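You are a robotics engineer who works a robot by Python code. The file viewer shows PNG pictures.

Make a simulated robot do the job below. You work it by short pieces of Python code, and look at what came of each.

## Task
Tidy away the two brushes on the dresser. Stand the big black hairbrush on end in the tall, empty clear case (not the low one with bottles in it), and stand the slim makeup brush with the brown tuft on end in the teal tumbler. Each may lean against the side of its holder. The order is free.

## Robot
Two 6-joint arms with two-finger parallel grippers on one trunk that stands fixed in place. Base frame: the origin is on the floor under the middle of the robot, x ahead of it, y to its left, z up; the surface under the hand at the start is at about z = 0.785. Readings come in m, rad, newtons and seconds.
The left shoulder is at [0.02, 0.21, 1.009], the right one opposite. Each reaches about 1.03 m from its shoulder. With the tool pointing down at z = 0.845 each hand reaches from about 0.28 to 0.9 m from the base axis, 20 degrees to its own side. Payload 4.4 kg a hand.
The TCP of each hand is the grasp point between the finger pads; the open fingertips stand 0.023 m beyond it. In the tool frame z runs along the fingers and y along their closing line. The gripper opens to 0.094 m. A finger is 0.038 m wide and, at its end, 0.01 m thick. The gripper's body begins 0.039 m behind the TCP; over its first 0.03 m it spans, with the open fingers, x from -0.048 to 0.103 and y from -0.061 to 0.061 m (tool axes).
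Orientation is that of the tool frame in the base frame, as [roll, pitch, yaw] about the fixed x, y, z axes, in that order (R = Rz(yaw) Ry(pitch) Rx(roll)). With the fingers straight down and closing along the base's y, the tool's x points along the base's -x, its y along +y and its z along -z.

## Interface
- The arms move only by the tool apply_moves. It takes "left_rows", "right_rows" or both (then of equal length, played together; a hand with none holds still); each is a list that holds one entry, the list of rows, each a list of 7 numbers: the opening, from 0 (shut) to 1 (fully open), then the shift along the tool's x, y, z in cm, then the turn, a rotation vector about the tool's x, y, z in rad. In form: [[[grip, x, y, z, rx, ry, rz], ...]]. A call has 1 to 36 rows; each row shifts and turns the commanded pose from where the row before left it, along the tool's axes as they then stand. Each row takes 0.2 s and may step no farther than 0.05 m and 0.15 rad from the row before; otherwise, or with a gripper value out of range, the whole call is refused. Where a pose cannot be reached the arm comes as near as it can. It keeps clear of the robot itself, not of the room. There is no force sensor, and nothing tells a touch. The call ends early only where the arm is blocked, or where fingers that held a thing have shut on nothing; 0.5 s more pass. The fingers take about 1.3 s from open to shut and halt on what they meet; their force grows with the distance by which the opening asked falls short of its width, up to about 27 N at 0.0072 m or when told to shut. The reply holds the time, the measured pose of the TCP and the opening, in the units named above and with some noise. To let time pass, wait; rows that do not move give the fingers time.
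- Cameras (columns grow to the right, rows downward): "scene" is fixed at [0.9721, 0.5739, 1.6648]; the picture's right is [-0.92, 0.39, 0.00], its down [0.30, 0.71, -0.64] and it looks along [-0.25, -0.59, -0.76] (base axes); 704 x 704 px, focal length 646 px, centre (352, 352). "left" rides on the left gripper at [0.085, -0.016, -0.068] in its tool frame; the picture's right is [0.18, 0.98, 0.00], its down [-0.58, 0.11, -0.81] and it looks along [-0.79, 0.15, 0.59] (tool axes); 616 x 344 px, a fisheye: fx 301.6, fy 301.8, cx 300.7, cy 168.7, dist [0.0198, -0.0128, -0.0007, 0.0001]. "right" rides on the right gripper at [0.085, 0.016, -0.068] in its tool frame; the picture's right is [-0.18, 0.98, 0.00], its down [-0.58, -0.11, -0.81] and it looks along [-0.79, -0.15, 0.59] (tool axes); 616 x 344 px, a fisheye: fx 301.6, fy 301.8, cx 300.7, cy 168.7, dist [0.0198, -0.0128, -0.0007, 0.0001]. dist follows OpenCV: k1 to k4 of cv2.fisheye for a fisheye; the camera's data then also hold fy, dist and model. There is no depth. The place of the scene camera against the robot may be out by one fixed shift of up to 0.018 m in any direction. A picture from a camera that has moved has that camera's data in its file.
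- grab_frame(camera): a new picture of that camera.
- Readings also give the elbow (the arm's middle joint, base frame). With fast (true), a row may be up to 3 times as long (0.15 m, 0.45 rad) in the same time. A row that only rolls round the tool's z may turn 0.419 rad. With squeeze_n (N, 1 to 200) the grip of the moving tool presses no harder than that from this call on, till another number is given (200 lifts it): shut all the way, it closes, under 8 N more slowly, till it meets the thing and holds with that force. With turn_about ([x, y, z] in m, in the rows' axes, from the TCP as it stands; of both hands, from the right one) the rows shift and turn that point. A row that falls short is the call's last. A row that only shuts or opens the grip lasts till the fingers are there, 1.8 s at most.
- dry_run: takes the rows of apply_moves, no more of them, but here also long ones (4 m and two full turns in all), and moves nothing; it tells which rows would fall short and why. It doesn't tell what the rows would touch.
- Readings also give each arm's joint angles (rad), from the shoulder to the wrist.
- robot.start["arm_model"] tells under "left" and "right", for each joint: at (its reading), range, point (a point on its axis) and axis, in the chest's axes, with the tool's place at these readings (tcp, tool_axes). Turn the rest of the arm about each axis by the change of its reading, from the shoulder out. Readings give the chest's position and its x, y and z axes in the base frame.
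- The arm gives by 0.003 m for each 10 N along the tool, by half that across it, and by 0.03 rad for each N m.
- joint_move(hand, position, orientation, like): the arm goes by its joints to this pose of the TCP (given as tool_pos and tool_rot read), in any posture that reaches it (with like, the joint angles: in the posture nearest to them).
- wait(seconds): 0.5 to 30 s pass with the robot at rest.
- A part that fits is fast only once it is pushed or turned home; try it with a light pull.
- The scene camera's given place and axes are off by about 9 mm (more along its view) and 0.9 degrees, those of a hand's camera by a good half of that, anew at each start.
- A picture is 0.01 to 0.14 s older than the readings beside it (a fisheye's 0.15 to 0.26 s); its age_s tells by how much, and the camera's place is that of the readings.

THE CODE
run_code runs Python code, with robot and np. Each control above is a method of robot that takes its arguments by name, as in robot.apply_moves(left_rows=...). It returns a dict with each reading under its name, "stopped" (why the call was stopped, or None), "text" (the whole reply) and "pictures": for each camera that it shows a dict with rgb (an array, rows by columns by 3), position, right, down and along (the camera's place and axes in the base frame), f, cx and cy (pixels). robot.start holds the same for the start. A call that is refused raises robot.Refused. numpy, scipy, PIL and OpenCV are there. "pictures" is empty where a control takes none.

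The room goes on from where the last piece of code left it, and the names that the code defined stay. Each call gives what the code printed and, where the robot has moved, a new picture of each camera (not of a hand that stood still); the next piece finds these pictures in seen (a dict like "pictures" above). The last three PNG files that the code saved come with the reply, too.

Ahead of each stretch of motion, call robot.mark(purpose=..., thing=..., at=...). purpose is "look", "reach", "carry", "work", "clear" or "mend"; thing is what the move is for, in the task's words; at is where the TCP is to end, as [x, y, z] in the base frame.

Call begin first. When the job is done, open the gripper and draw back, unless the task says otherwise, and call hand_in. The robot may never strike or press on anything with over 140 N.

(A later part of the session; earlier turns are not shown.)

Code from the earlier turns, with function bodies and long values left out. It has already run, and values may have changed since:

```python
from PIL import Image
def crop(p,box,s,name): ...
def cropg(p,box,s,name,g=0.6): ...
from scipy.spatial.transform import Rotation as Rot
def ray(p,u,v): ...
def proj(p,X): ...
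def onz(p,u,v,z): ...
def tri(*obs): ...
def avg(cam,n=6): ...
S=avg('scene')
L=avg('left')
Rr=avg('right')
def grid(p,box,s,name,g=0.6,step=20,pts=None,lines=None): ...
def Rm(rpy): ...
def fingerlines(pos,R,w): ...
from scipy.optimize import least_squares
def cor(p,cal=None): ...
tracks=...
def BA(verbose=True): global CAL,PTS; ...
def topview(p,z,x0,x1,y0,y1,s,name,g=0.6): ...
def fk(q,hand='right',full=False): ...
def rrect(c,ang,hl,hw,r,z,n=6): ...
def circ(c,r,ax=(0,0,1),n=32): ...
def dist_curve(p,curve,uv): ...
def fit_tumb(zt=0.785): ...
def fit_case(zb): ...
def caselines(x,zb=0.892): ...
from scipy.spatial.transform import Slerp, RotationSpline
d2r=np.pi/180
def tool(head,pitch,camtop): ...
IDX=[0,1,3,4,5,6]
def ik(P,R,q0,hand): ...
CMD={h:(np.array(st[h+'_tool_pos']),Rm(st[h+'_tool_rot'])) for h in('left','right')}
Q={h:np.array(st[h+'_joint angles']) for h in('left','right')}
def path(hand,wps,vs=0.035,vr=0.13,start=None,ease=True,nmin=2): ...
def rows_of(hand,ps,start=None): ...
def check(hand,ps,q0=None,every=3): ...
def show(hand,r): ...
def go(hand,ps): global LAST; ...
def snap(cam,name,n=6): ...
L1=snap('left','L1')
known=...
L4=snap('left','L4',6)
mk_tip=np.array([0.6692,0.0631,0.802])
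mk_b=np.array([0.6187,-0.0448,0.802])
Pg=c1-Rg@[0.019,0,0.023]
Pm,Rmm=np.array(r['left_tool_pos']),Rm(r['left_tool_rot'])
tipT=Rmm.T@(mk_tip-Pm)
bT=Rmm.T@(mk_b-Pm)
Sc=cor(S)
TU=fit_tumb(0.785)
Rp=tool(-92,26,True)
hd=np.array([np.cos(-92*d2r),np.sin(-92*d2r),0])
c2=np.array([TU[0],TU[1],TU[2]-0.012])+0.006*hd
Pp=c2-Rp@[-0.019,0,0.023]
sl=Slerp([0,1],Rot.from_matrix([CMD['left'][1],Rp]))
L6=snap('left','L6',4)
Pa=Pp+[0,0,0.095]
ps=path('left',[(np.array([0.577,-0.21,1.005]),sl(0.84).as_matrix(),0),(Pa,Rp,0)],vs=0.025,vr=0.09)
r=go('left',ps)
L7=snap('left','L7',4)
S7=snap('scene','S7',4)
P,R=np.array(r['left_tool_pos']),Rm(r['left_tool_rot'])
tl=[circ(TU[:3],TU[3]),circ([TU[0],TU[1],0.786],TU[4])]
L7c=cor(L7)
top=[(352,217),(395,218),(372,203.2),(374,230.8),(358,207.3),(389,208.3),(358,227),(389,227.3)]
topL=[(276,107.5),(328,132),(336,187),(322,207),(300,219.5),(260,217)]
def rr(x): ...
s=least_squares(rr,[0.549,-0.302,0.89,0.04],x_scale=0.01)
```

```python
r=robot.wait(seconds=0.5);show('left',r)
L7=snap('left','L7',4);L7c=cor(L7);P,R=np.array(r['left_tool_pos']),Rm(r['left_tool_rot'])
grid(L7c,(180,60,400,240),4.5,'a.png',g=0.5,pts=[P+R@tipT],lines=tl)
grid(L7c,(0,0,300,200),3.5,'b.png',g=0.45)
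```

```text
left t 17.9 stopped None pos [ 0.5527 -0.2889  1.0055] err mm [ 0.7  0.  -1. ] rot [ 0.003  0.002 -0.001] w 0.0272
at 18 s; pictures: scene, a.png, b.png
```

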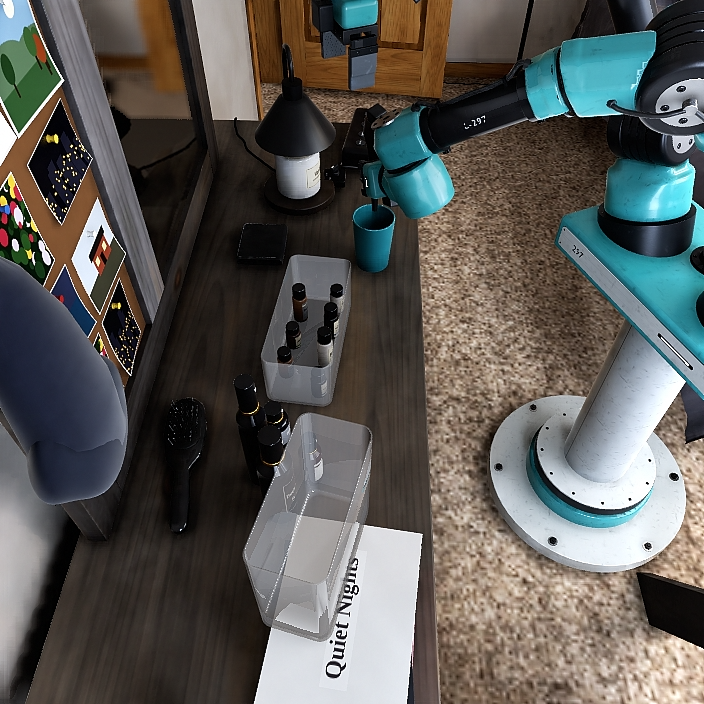

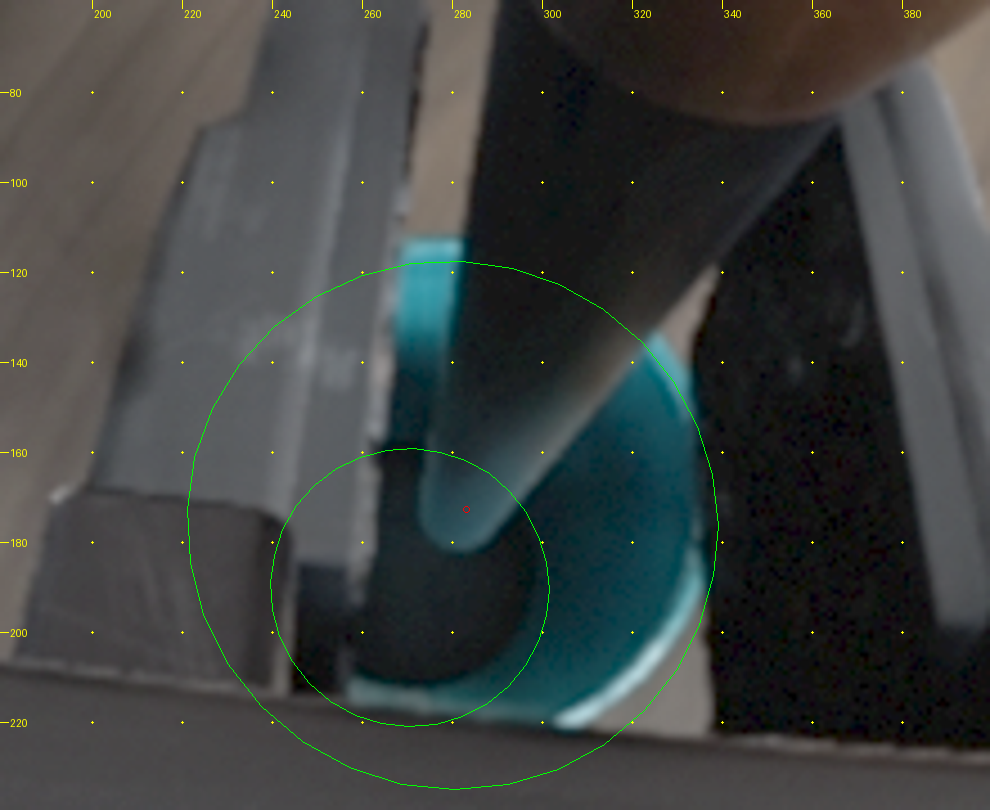

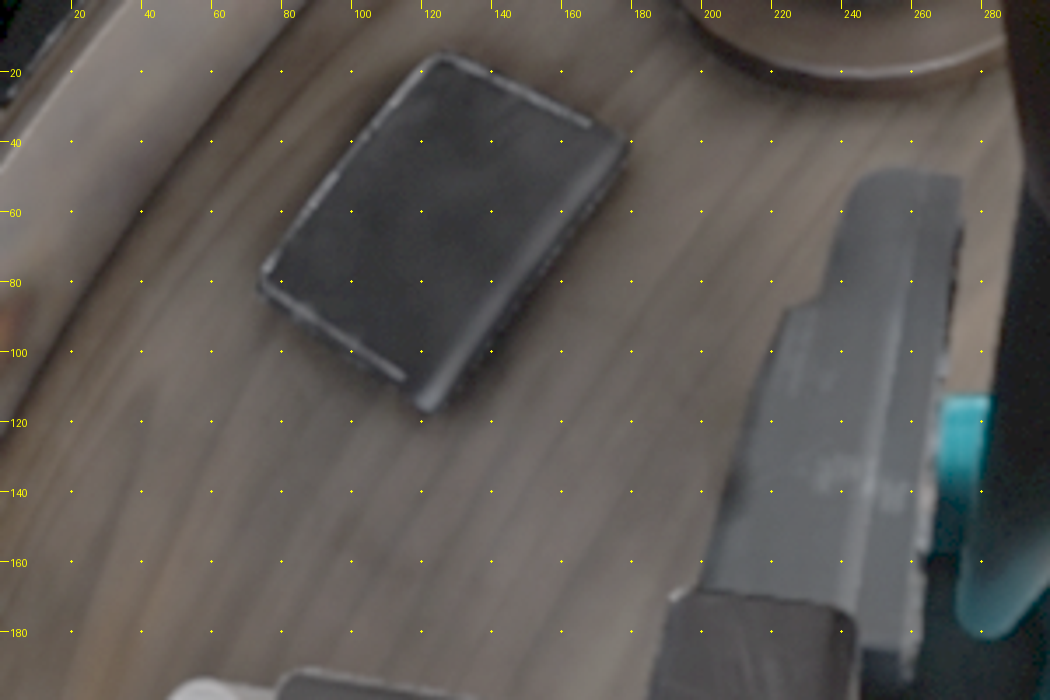

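```python
topL=[(276,112),(327,134.5),(336.5,189),(322,210.5),(308,220.5)]
s=least_squares(rr,[0.549,-0.302,0.89,0.04],x_scale=0.01);print(s.x,s.fun.round(1))
TU[:4]=0.8*s.x+0.2*TU[:4]
c2=np.array([TU[0],TU[1],TU[2]-0.010])+0.006*hd
Pp=c2-Rp@[-0.019,0,0.023];print(TU,Pp,'tip',Pp+Rp@tipT)
robot.mark(purpose='carry',thing='makeup brush',at=Pp.tolist())
r=go('left',path('left',[(Pp,Rp,0)],vs=0.018))
L8=snap('left','L8',4);S8=snap('scene','S8',4)
tl=[circ(TU[:3],TU[3])]
grid(cor(L8),(130,0,500,240),3,'a.png',g=0.5,lines=tl)
grid(cor(S8),(320,130,460,300),5,'b.png',g=0.6,lines=tl)
```

```text
[ 0.5497 -0.3014  0.8912  0.0404] [0.6 0.4 0.8 0.4 0.  0.1 0.6 0.5 0.2 0.5 0.2 0.4 0.1]
[ 0.5502 -0.3001  0.8922  0.0404  0.0321] [ 0.5504 -0.2938  0.9094] tip [ 0.5502 -0.299   0.8182]
left t 19.8 stopped None pos [ 0.5496 -0.2926  0.9115] err mm [-0.8  1.2  2.1] rot [ 0.003  0.002 -0.001] w 0.0272
at 20 s; pictures: scene, left, a.png, b.png
```

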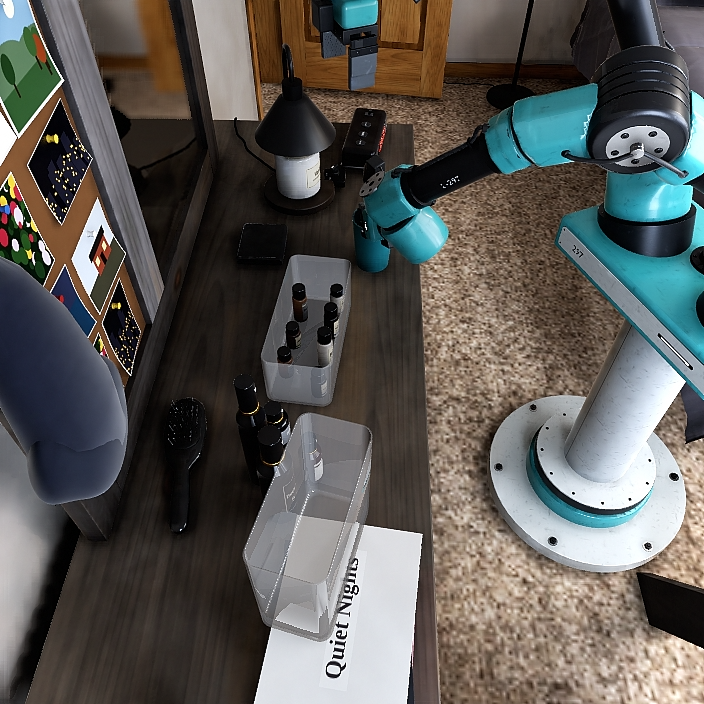

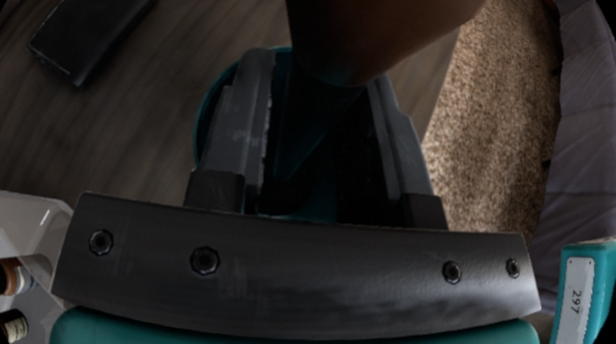

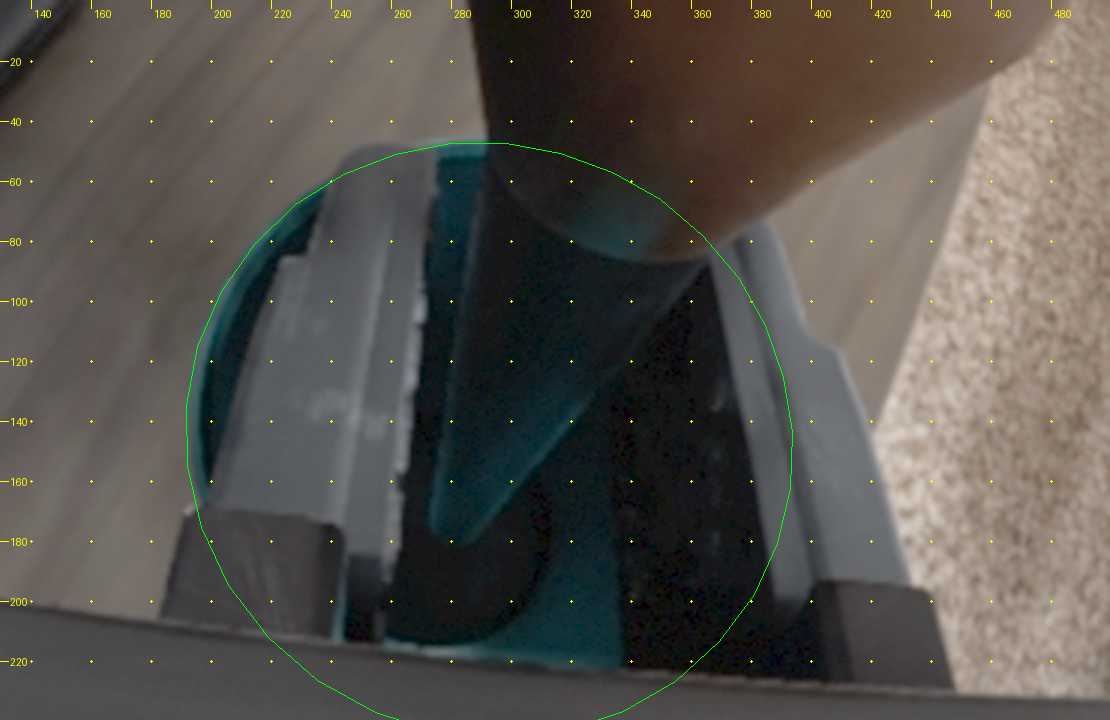

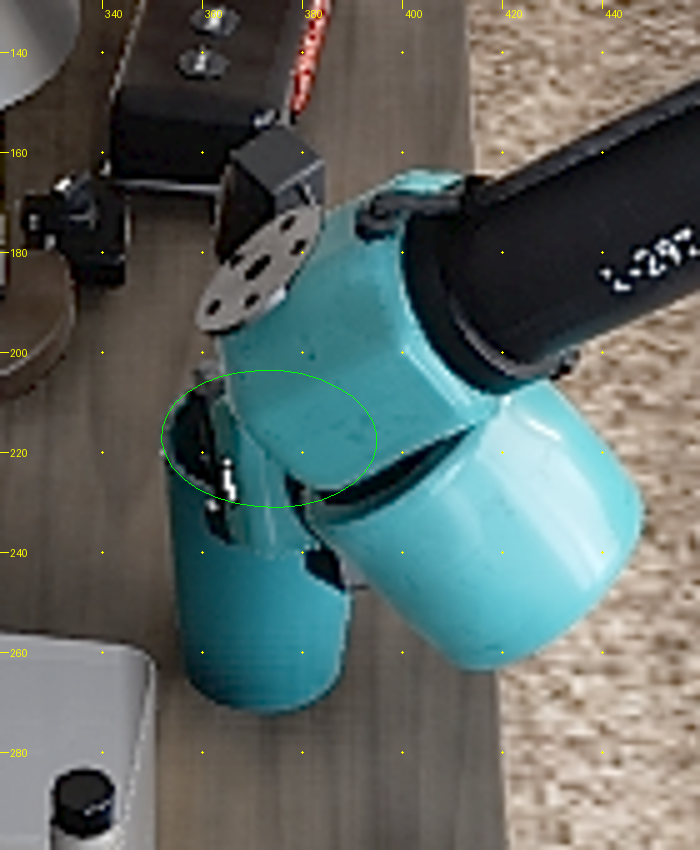

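```python
robot.mark(purpose='clear',thing='makeup brush',at=Pp.tolist())
r=go('left',[(Pp,Rp,0.35),(Pp,Rp,0.43),(Pp,Rp,0.43)])
```

```text
left t 20.9 stopped None pos [ 0.55   -0.2919  0.9128] err mm [-0.4  1.9  3.4] rot [0.001 0.    0.   ] w 0.0391
at 21 s; pictures: scene, left
```

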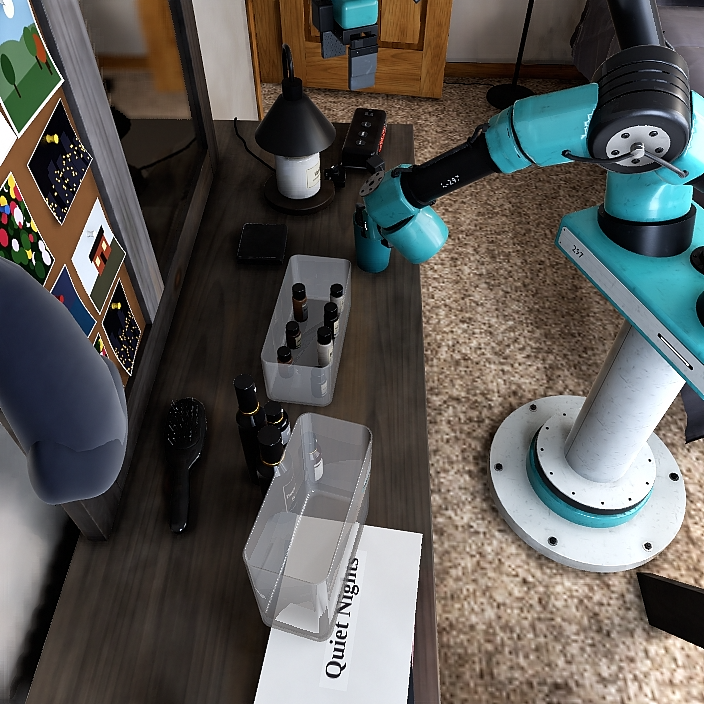

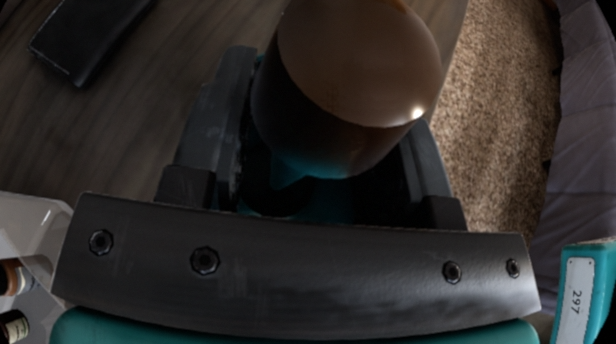

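```python
print('fan foot',tri((cor(L),453,15),(cor(L1),376,35)))
Rpark=tool(-135,80,True);Ppark=np.array([0.44,0.20,1.07])
ps=path('left',[(Pp+[0,0.012,0.018],Rp,0.45),(Pp+[0,0.07,0.055],Rp,0.8)],vs=0.02,ease=False)
ps+=path('left',[(Ppark,Rpark,1.0)],start=ps[-1],vs=0.04)
check('left',ps)
print(robot.dry_run(left_rows=[rows_of('left',ps)])['text'])
robot.mark(purpose='clear',thing='makeup brush',at=Ppark.tolist())
r=go('left',ps)
S9=snap('scene','S9',4)
grid(cor(S9),(320,150,440,290),6,'b.png',g=0.6,lines=tl)
```

```text
fan foot (array([0.7048, 0.6871, 0.3389]), [0.0237, 0.0237])
0 [ 0.55  -0.284  0.925] wr [ 0.556 -0.125  1.002] [-0.55  1.05  1.47  1.34  0.67  0.97] err 0.0000 dq 0.03
3 [ 0.55  -0.241  0.958] wr [ 0.556 -0.082  1.035] [-0.52  0.95  1.55  1.29  0.7   1.  ] err 0.0000 dq 0.03
6 [ 0.536 -0.169  0.978] wr [ 0.551 -0.021  1.074] [-0.48  0.82  1.66  1.05  0.72  1.08] err 0.0000 dq 0.15
9 [ 0.507 -0.059  1.005] wr [0.535 0.059 1.134] [-0.45  0.63  1.82  0.63  0.77  1.21] err 0.0000 dq 0.14
12 [0.479 0.051 1.033] wr [0.511 0.131 1.187] [-0.4   0.45  1.97  0.25  0.86  1.28] err 0.0000 dq 0.12
15 [0.45 0.16 1.06] wr [0.476 0.198 1.231] [-0.34  0.28  2.1  -0.09  0.95  1.27] err 0.0000 dq 0.11
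17 [0.44 0.2  1.07] wr [0.462 0.222 1.244] [-0.31  0.22  2.14 -0.21  0.98  1.25] err 0.0000 dq 0.04
every row is in reach
left t 25.8 stopped None pos [0.4364 0.2008 1.0725] err mm [-3.6  0.8  2.5] rot [ 0.001  0.002 -0.002] w 0.0937
at 26 s; pictures: scene, left, b.png
```

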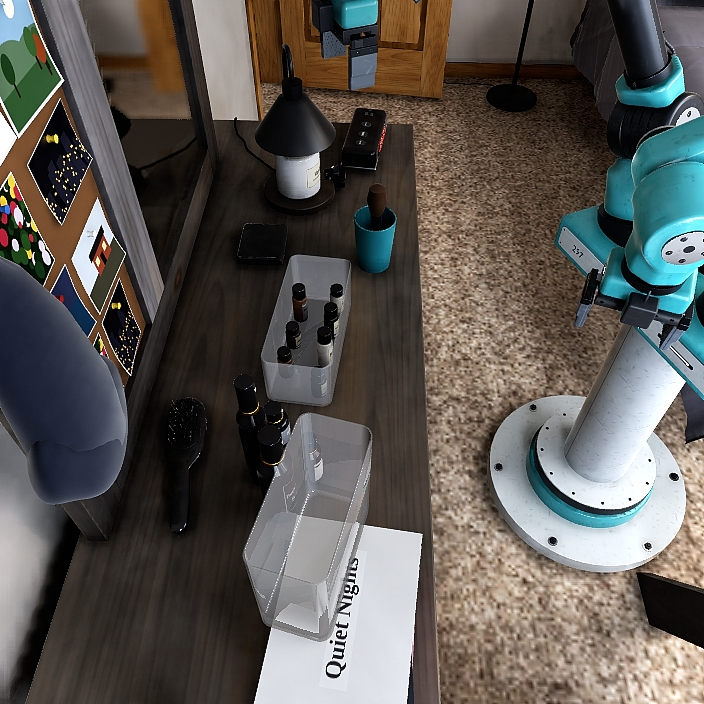

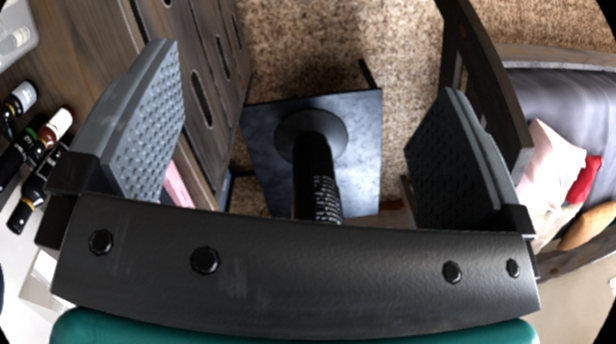

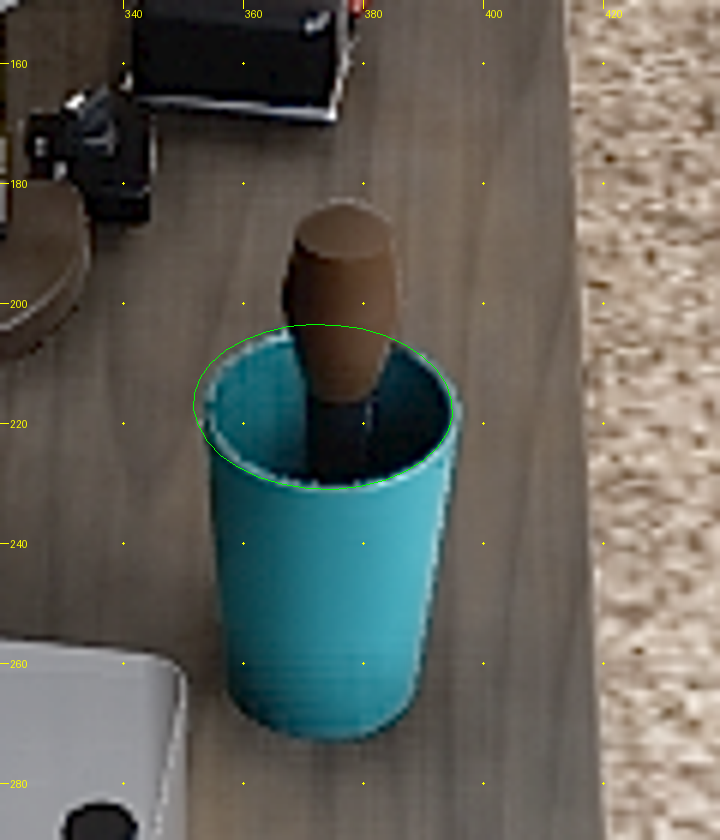

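```python
Sc=cor(S)
hb_end=np.array([1.043,0.118,0.795]);hb_tip=np.array([0.970,-0.101,0.795]);hb_a=(hb_tip-hb_end)/np.linalg.norm(hb_tip-hb_end)
EDGE=np.array([-0.019,0,0.023])
cpt=hb_end+0.188*hb_a;print(cpt)
Rd=tool(27,38,True)
Ppre=np.r_[cpt[:2]-[0.008,0.004],0.875]-Rd@EDGE;print(Ppre)
ps=path('right',[(np.array([0.80,-0.17,1.06]),tool(60,62,True)@Rot.from_rotvec([0,0,0.6]).as_matrix(),1.0),(Ppre,Rd,0.6)],vr=0.14)
ps0=path('right',[(Ppre,Rd,0.6)],vr=0.14)
print(len(ps),len(ps0))
qs=check('right',ps0,every=2)
def handpts(p,R):
    return np.array([p+R@np.array(v) for v in [(x,y,z) for x in(-0.019,0.019) for y in(-0.057,0.057) for z in (0.023,)]+[(x,y,z) for x in(-0.048,0.03) for y in(-0.061,0.061) for z in(-0.039,-0.09)]+[(0.105,y,z) for y in(-0.01,0.04) for z in(-0.045,-0.09)]])
for (p,R,g),q in list(zip(ps0,qs))[::2]:
    H=handpts(p,R);_,_,pts,axs,_=fk(q,full=True)
    print('minz %.3f mirror %.3f umin %s'%(H[:,2].min(),0.992-(H[:,:2]@[0.904,-0.428]).max(),min([proj(Sc,h).round().tolist() for h in H])),'elbow',pts[3].round(2))
print(robot.dry_run(right_rows=[rows_of('right',ps0)])['text'])
```

```text
[ 0.9835 -0.0604  0.795 ]
[ 0.9698 -0.0673  0.9041]
29 21
0 [ 0.615 -0.294  1.201] wr [ 0.616 -0.3    1.378] [-0.18  0.4   1.44 -0.32  1.38  0.32] err 0.0000 dq 0.05
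2 [ 0.652 -0.271  1.17 ] wr [ 0.654 -0.298  1.345] [-0.16  0.5   1.34 -0.2   1.35  0.52] err 0.0000 dq 0.10
4 [ 0.689 -0.247  1.139] wr [ 0.687 -0.295  1.309] [-0.14  0.59  1.25 -0.08  1.3   0.72] err 0.0000 dq 0.10
6 [ 0.726 -0.223  1.108] wr [ 0.715 -0.29   1.271] [-0.12  0.68  1.18  0.03  1.22  0.92] err 0.0000 dq 0.10
8 [ 0.763 -0.199  1.077] wr [ 0.738 -0.281  1.232] [-0.11  0.76  1.11  0.13  1.12  1.12] err 0.0000 dq 0.10
10 [ 0.801 -0.175  1.046] wr [ 0.758 -0.267  1.191] [-0.11  0.84  1.05  0.21  0.99  1.31] err 0.0000 dq 0.10
12 [ 0.838 -0.152  1.014] wr [ 0.776 -0.247  1.15 ] [-0.11  0.92  1.    0.28  0.85  1.52] err 0.0000 dq 0.11
14 [ 0.875 -0.128  0.983] wr [ 0.793 -0.221  1.109] [-0.12  1.01  0.93  0.31  0.71  1.75] err 0.0000 dq 0.12
16 [ 0.912 -0.104  0.952] wr [ 0.812 -0.189  1.07 ] [-0.14  1.12  0.84  0.28  0.56  2.04] err 0.0000 dq 0.15
18 [ 0.95  -0.08   0.921] wr [ 0.833 -0.152  1.032] [-0.16  1.25  0.7   0.14  0.45  2.43] err 0.0000 dq 0.21
20 [ 0.97  -0.067  0.904] wr [ 0.846 -0.131  1.013] [-0.18  1.34  0.59 -0.    0.42  2.7 ] err 0.0000 dq 0.09
minz 1.176 mirror 0.242 umin [295.0, -14.0] elbow [ 0.24 -0.31  1.41]
minz 1.138 mirror 0.225 umin [284.0, 20.0] elbow [ 0.28 -0.3   1.39]
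minz 1.101 mirror 0.199 umin [255.0, 75.0] elbow [ 0.31 -0.3   1.37]
minz 1.065 mirror 0.163 umin [231.0, 103.0] elbow [ 0.34 -0.29  1.34]
minz 1.030 mirror 0.136 umin [214.0, 132.0] elbow [ 0.37 -0.28  1.31]
minz 0.998 mirror 0.115 umin [203.0, 161.0] elbow [ 0.39 -0.27  1.29]
minz 0.968 mirror 0.098 umin [196.0, 226.0] elbow [ 0.41 -0.26  1.26]
minz 0.940 mirror 0.083 umin [181.0, 299.0] elbow [ 0.44 -0.24  1.23]
minz 0.913 mirror 0.060 umin [162.0, 325.0] elbow [ 0.45 -0.21  1.19]
minz 0.888 mirror 0.035 umin [141.0, 308.0] elbow [ 0.47 -0.18  1.14]
minz 0.875 mirror 0.023 umin [129.0, 321.0] elbow [ 0.48 -0.16  1.1 ]
every row is in reach
at 26 s; pictures: scene
```

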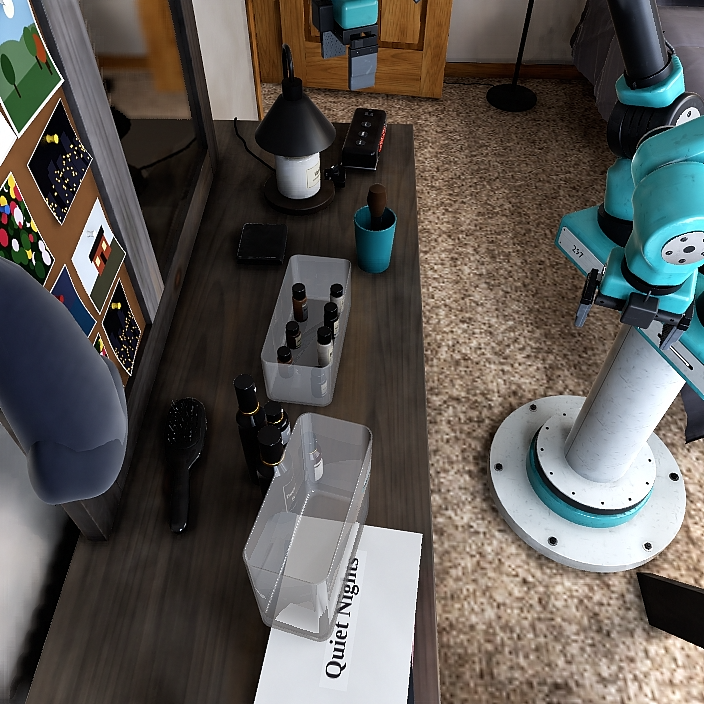

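```python
Ppre=np.array([0.95,-0.078,0.905])
ps0=path('right',[(Ppre,Rd,0.6)],vr=0.14)
robot.mark(purpose='reach',thing='hairbrush',at=(np.r_[cpt[:2],0.82]-Rd@EDGE).tolist())
r=go('right',ps0);r=robot.wait(seconds=0.5);show('right',r)
R1=snap('right','R1',8);S10=snap('scene','S10',6)
ml=[[np.array([x,y,0.785]),np.array([x,y,1.15])] for x,y in [(1.137,0.082),(1.07,-0.06),(1.0,-0.207)]]
grid(cor(R1),(0,0,616,344),2,'a.png',g=0.45,pts=[hb_end,hb_tip,cpt])
grid(cor(S10),(60,200,400,560),3.2,'b.png',g=0.6,lines=ml)
```

```text
right t 30.5 stopped None pos [ 0.9487 -0.0771  0.9056] err mm [-1.3  0.9  0.6] rot [ 0.001 -0.002  0.   ] w 0.057
right t 31.0 stopped None pos [ 0.9486 -0.077   0.9055] err mm [-1.4  1.   0.5] rot [-0.    -0.003  0.002] w 0.057
at 31 s; pictures: scene, right, a.png, b.png
```

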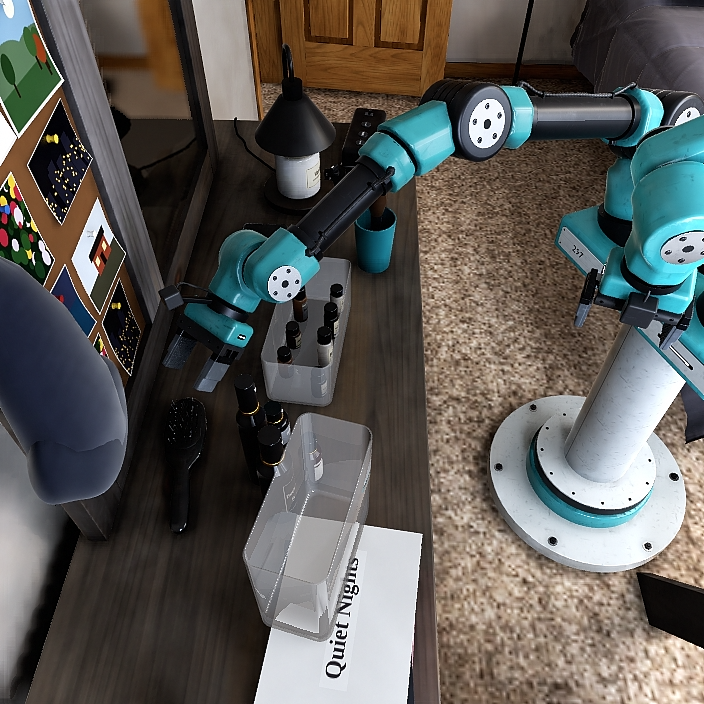

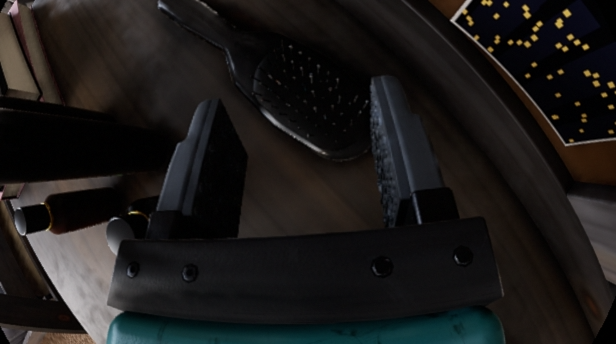

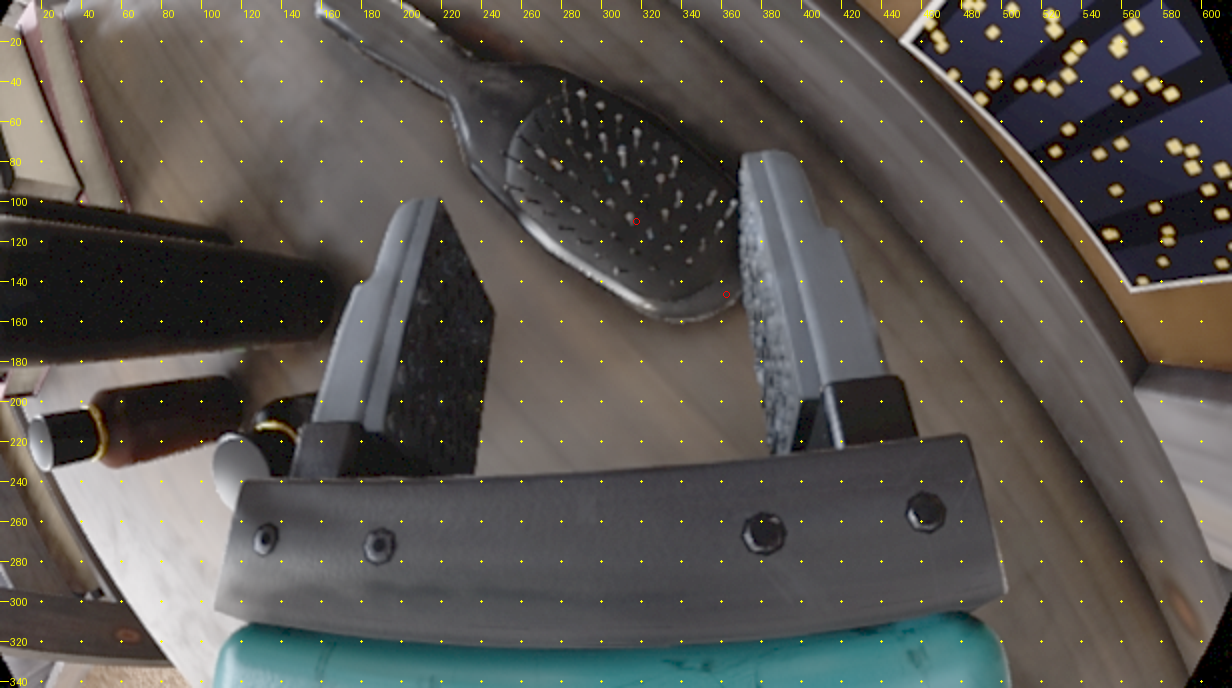

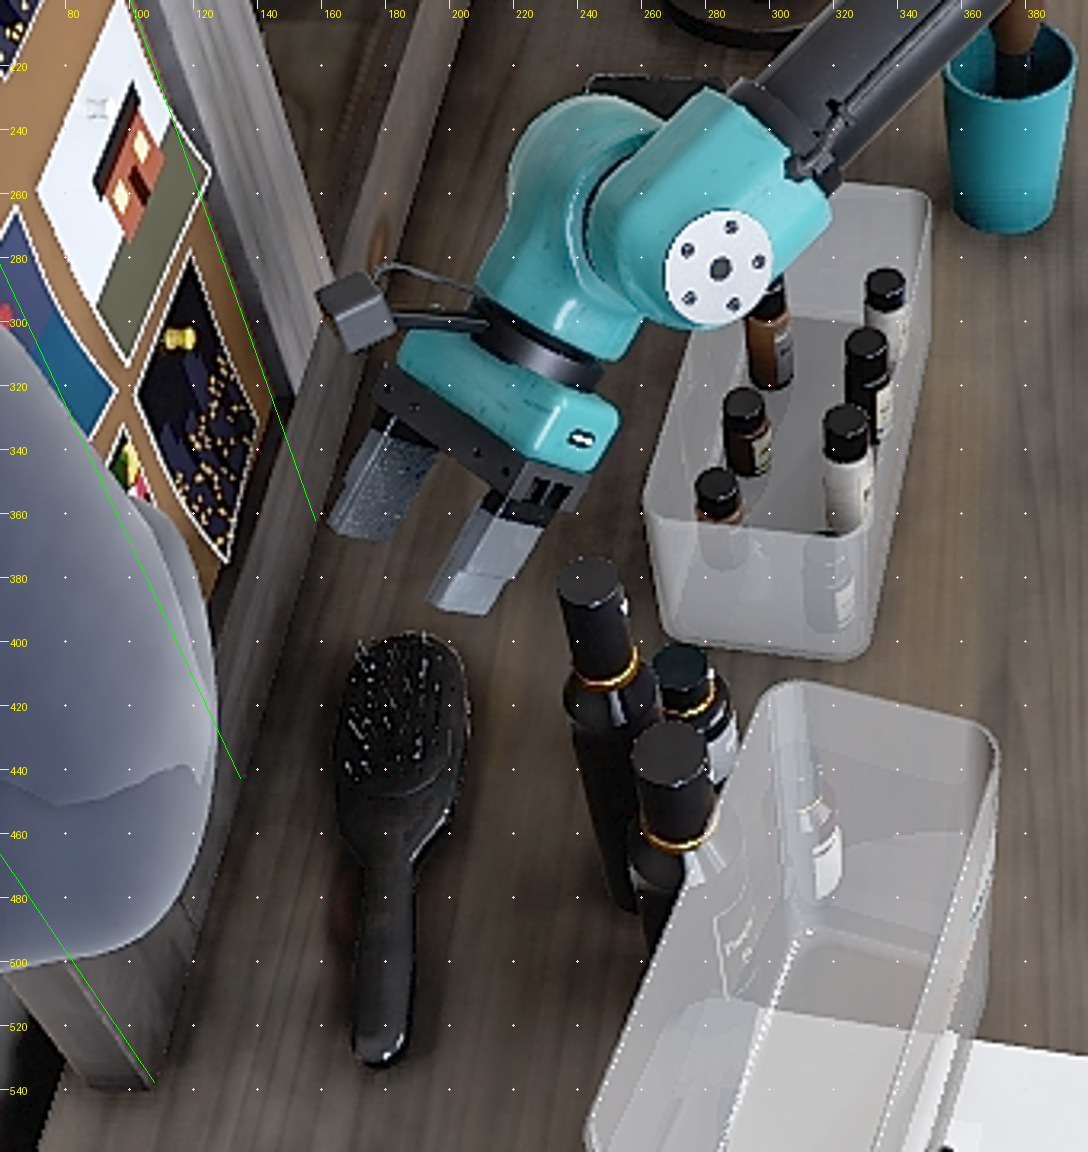

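```python
tracks['T4']['R1']=(19,221);tracks['T3']['R1']=(119,235);tracks['knot']['R1']=(592,305)
tracks['ph1']=dict(S=(130.3,375),R1=(449,20));tracks['ph2']=dict(S=(142,330),R=(380.5,147),R1=(565,145))
p1,R1m=np.array(r['right_tool_pos']),Rm(r['right_tool_rot']);w1=r['right_grip_width']
known+=[('S10',p1+R1m@[-.019,w1/2,.023],(181,368.5),1),('S10',p1+R1m@[-.019,-w1/2-.01,.023],(211.5,392),1),('R1',p1+R1m@[-.019,-w1/2,.023],(246.5,155),3),('R1',p1+R1m@[.019,-w1/2,.023],(219,97.5),3),('R1',p1+R1m@[.019,w1/2,.023],(370.5,76),3)]
BA()
Sc,R1c,L4c=cor(S),cor(R1),cor(L4)
grid(R1c,(210,15,390,170),6.5,'a.png',g=0.5,step=10)
grid(L4c,(0,60,70,215),7.5,'b.png',g=0.5,step=10)
ims=[]
for p in (Sc,R1c,L4c):
    topview(p,0.797,0.92,1.08,-0.14,0.14,2500,'t.png',0.45);ims.append(np.array(Image.open('t.png')))
Image.fromarray(np.vstack(ims)).save('c.png')
```

```text
{'scene': array([-0.0062,  0.0007,  0.0059, -0.0065,  0.0131,  0.0049]), 'left': array([-0.0018,  0.0033,  0.0152, -0.0087, -0.0056, -0.0095]), 'right': array([-0.0006, -0.0022,  0.0014,  0.0017,  0.0081, -0.0073])}
A [ 0.7382 -0.2075  0.8642] {'S': [-0.6, 0.3], 'R': [0.3, -0.7], 'L': [-0.5, 0.3]}
B [ 0.7716 -0.1521  0.8372] {'S': [-0.2, 0.4], 'R': [0.2, -0.2], 'L': [-0.6, -0.0]}
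C [ 0.8044 -0.096   0.8462] {'S': [0.2, 0.5], 'R': [0.5, -0.5], 'L4': [-0.6, -0.3]}
D [ 0.7349 -0.0913  0.8687] {'S': [0.4, 0.3], 'R': [0.2, -0.5], 'L4': [-0.4, -0.1]}
E [ 0.7685 -0.0377  0.8461] {'S': [-0.3, -0.1], 'R': [0.2, -0.3]}
T1 [0.9031 0.0707 1.0182] {'S': [0.0, -0.1], 'R': [0.3, 0.3], 'L4': [0.1, -0.3]}
T1r [0.9029 0.0693 0.9648] {'S': [-0.1, -0.2], 'R': [0.1, 1.1], 'L': [-0.9, -0.2], 'L1': [2.1, -0.2], 'L4': [-0.3, -0.5]}
T2 [0.8947 0.1352 0.9829] {'S': [0.3, 0.1], 'R': [-0.3, 0.3]}
T2r [0.8955 0.1353 0.9362] {'S': [-0.0, -0.5], 'R': [-0.5, 0.4], 'L': [1.0, -0.3]}
T3 [0.8628 0.02   0.8675] {'S': [-0.2, 0.8], 'R': [-0.2, -0.9], 'L4': [-0.6, 0.4], 'R1': [0.1, 0.3]}
T4 [0.8357 0.1032 0.893 ] {'S': [0.1, -0.6], 'R': [0.7, 0.0], 'L': [0.5, 0.5], 'R1': [0.6, -0.1]}
book [0.7572 0.2903 0.8942] {'S': [-1.7, -0.5], 'R': [1.0, -0.5], 'L': [1.0, -0.4]}
hbend [1.0406 0.1157 0.7987] {'S': [0.4, 0.1], 'R': [-0.5, 1.0], 'L4': [0.2, -0.0]}
mktip [0.6961 0.1294 0.8031] {'S': [0.2, 0.3], 'L': [-0.3, -0.0], 'L1': [-0.0, 0.0]}
knot [ 0.9207 -0.3696  0.814 ] {'S': [0.6, 0.7], 'R': [-0.5, 1.2], 'L': [-0.9, 0.4], 'R1': [-0.4, -0.1]}
pinkb [0.7584 0.2916 0.7853] {'L': [0.1, 0.4], 'R': [-0.6, -0.4], 'L1': [0.1, 0.1]}
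whiteb [0.7589 0.2908 0.8702] {'L': [0.1, 1.1], 'R': [-0.9, -0.9], 'L1': [0.3, 0.1]}
mkb_top [0.6375 0.0231 0.8125] {'S': [0.2, -0.0], 'L1': [-0.0, -0.0]}
ph1 [ 1.0418 -0.1175  0.8762] {'S': [0.4, 0.3], 'R1': [0.2, -0.1]}
ph2 [ 1.0087 -0.2032  0.8764] {'S': [-1.1, 0.2], 'R': [0.2, 0.4], 'R1': [-0.2, 0.4]}
[('S', [-0.1, 0.2]), ('S', [0.5, -0.5]), ('S', [-0.2, -0.5]), ('S', [-0.1, -0.8]), ('S', [1.1, 1.2]), ('S', [-0.4, -0.2]), ('S', [-0.4, -0.2]), ('S', [0.2, 0.0]), ('L', [2.7, -2.8]), ('L', [-2.7, -4.9]), ('L', [-2.0, 0.3]), ('R', [-1.2, -2.4]), ('R', [1.3, 0.9]), ('R', [-1.4, -3.0]), ('R', [-1.0, 1.0]), ('S1', [0.2, -0.1]), ('S1', [-0.2, 0.2]), ('L1', [3.9, 4.2]), ('L1', [-1.3, 1.4]), ('L1', [-1.3, 1.3]), ('S10', [0.6, 0.2]), ('S10', [-0.1, -0.8]), ('R1', [2.0, 1.4]), ('R1', [0.6, -0.9]), ('R1', [-2.1, -0.5])]
at 31 s; pictures: b.png, t.png, c.png
```

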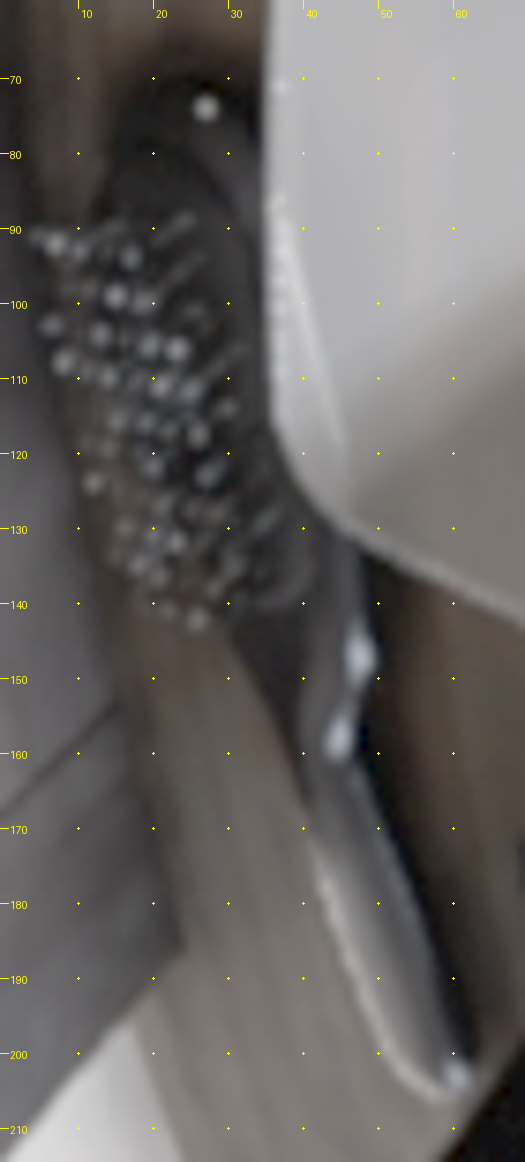

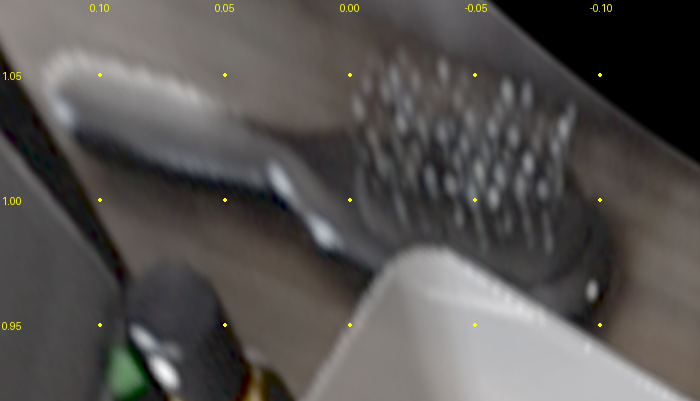

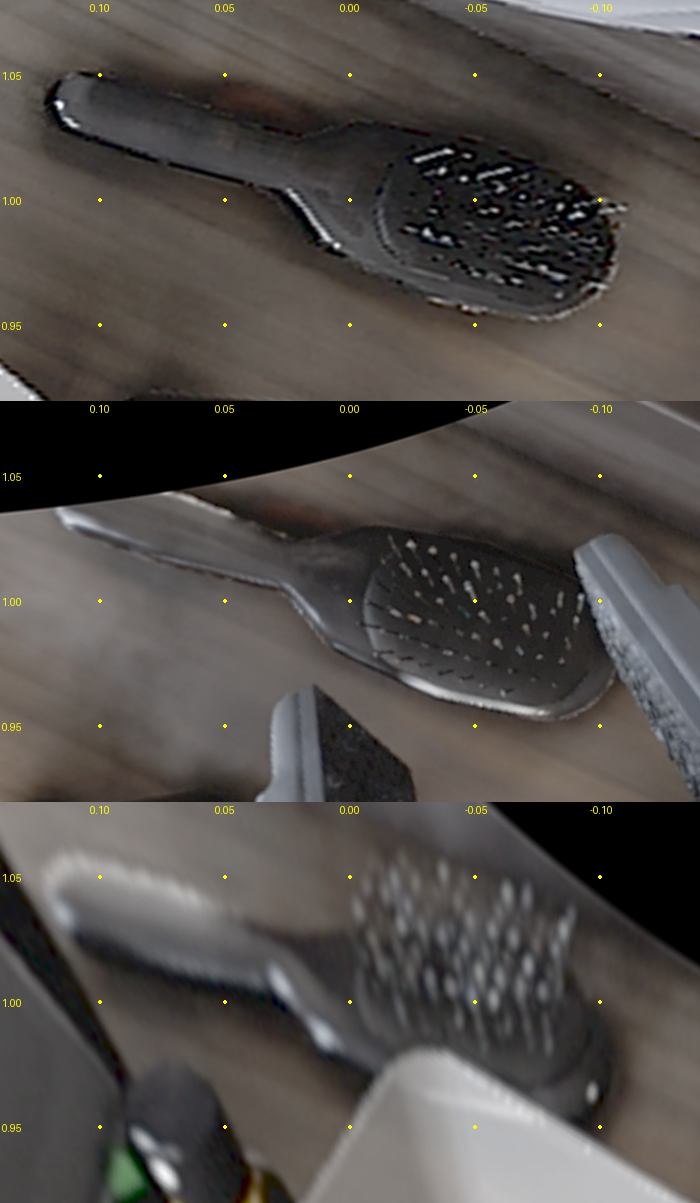

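```python
q=Q['right'];print(q)
for c,h,th in [((0.987,-0.063,0.818),27,38),((0.987,-0.063,0.818),30,37),((0.975,-0.073,0.80),30,42),((0.945,-0.10,0.818),21,44),((0.905,-0.138,0.818),15,38),((0.905,-0.138,0.818),15,45),((0.905,-0.138,0.818),15,52),((0.905,-0.138,0.818),12,45),((0.90,-0.146,0.788),57,52),((0.90,-0.146,0.788),63,52)]:
    R=tool(h,th,True);P=np.array(c)-R@EDGE;q,e=ik(P,R,q,'right');_,_,pts,axs,_=fk(q,full=True)
    print(c,h,th,q[IDX].round(2),round(e,4),'wr',pts[5].round(3),round(np.linalg.norm(pts[5]-pts[1]),3),'elb',pts[3].round(3),'ax',axs[5].round(2))
```

```text
[-0.171  1.237  0.     0.805  0.017  0.304  2.676]
(0.987, -0.063, 0.818) 27 38 [-0.15  1.51  0.34  0.03  0.5   2.65] 0.0 wr [ 0.857 -0.129  0.956] 0.843 elb [ 0.484 -0.138  1.022] ax [-0.14  0.92  0.37]
(0.987, -0.063, 0.818) 30 37 [-0.14  1.53  0.27  0.13  0.55  2.53] 0.0004 wr [ 0.858 -0.137  0.954] 0.843 elb [ 0.484 -0.139  1.01 ] ax [-0.11  0.88  0.46]
(0.975, -0.073, 0.8) 30 42 [-0.14  1.51  0.34  0.06  0.58  2.59] 0.0 wr [ 0.857 -0.141  0.948] 0.842 elb [ 0.485 -0.145  1.017] ax [-0.12  0.91  0.39]
(0.945, -0.1, 0.818) 21 44 [-0.14  1.28  0.86 -0.27  0.28  3.  ] 0.0048 wr [ 0.825 -0.15   0.97 ] 0.808 elb [ 0.476 -0.183  1.119] ax [-0.28  0.95  0.11]
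(0.905, -0.138, 0.818) 15 38 [-0.08  1.13  1.15  0.31 -0.04  2.45] 0.0247 wr [ 0.757 -0.192  0.944] 0.74 elb [ 0.459 -0.23   1.173] ax [0.12 0.83 0.55]
(0.905, -0.138, 0.818) 15 45 [-0.09  1.16  1.09 -0.23  0.17  3.  ] 0.0306 wr [ 0.792 -0.195  0.971] 0.773 elb [ 0.463 -0.223  1.162] ax [-0.23  0.96  0.16]
(0.905, -0.138, 0.818) 15 52 [-0.1   1.2   0.97 -0.24  0.38  3.  ] 0.0319 wr [ 0.813 -0.19   0.986] 0.793 elb [ 0.468 -0.212  1.148] ax [-0.23  0.96  0.14]
(0.905, -0.138, 0.818) 12 45 [-0.09  1.16  1.08 -0.21  0.17  3.  ] 0.0424 wr [ 0.793 -0.198  0.969] 0.774 elb [ 0.464 -0.224  1.16 ] ax [-0.21  0.96  0.18]
(0.9, -0.146, 0.788) 57 52 [-0.03  1.34  0.59  0.27  0.88  1.98] 0.0 wr [ 0.841 -0.237  0.957] 0.823 elb [ 0.484 -0.22   1.078] ax [0.06 0.82 0.57]
(0.9, -0.146, 0.788) 63 52 [-0.02  1.39  0.46  0.28  1.02  1.9 ] 0.0 wr [ 0.851 -0.242  0.957] 0.833 elb [ 0.487 -0.214  1.053] ax [0.05 0.81 0.58]
at 31 s; pictures: none, as the robot has not moved
```

```python
q=Q['right']
for c,h,th in [((0.985,-0.065,0.818),28,37.5),((0.95,-0.10,0.818),28,45),((0.92,-0.135,0.818),28,50),((0.885,-0.172,0.818),28,55)]:
    R=tool(h,th,True);P=np.array(c)-R@EDGE;q,e=ik(P,R,q,'right');print(c,q[IDX].round(2),round(e,4))
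Rd=tool(28,37.5,True);c0=np.array([0.985,-0.065,0.818]);Pd=c0-Rd@EDGE
ps=path('right',[(Pd+[-0.002,0,0.012],Rd,0.0)],vs=0.015,ease=False)+[(Pd+[0,0,0.006],Rd,0),(Pd+[0,0,0.002],Rd,0),(Pd,Rd,0)]
t=robot.dry_run(right_rows=[rows_of('right',ps)])['text'];print(t)
if 'every row is in reach' in t:
    robot.mark(purpose='reach',thing='hairbrush',at=Pd.tolist())
    r=go('right',ps)
    R2=snap('right','R2',4);S11=snap('scene','S11',4)
    grid(cor(S11),(130,280,330,550),4,'b.png',g=0.5)
    grid(cor(R2),(100,0,500,250),3,'a.png',g=0.45)
```

```text
(0.985, -0.065, 0.818) [-0.15  1.49  0.38  0.08  0.48  2.6 ] 0.0
(0.95, -0.1, 0.818) [-0.13  1.32  0.7  -0.03  0.43  2.68] 0.0
(0.92, -0.135, 0.818) [-0.1   1.23  0.88 -0.09  0.43  2.71] 0.0
(0.885, -0.172, 0.818) [-0.07  1.14  1.05 -0.15  0.43  2.75] 0.0
every row is in reach
right t 32.6 stopped None pos [ 0.9813 -0.0684  0.8536] err mm [ 2.2 -0.3  6.5] rot [-0.001 -0.007  0.   ] w 0.0
at 33 s; pictures: scene, right, b.png, a.png
```

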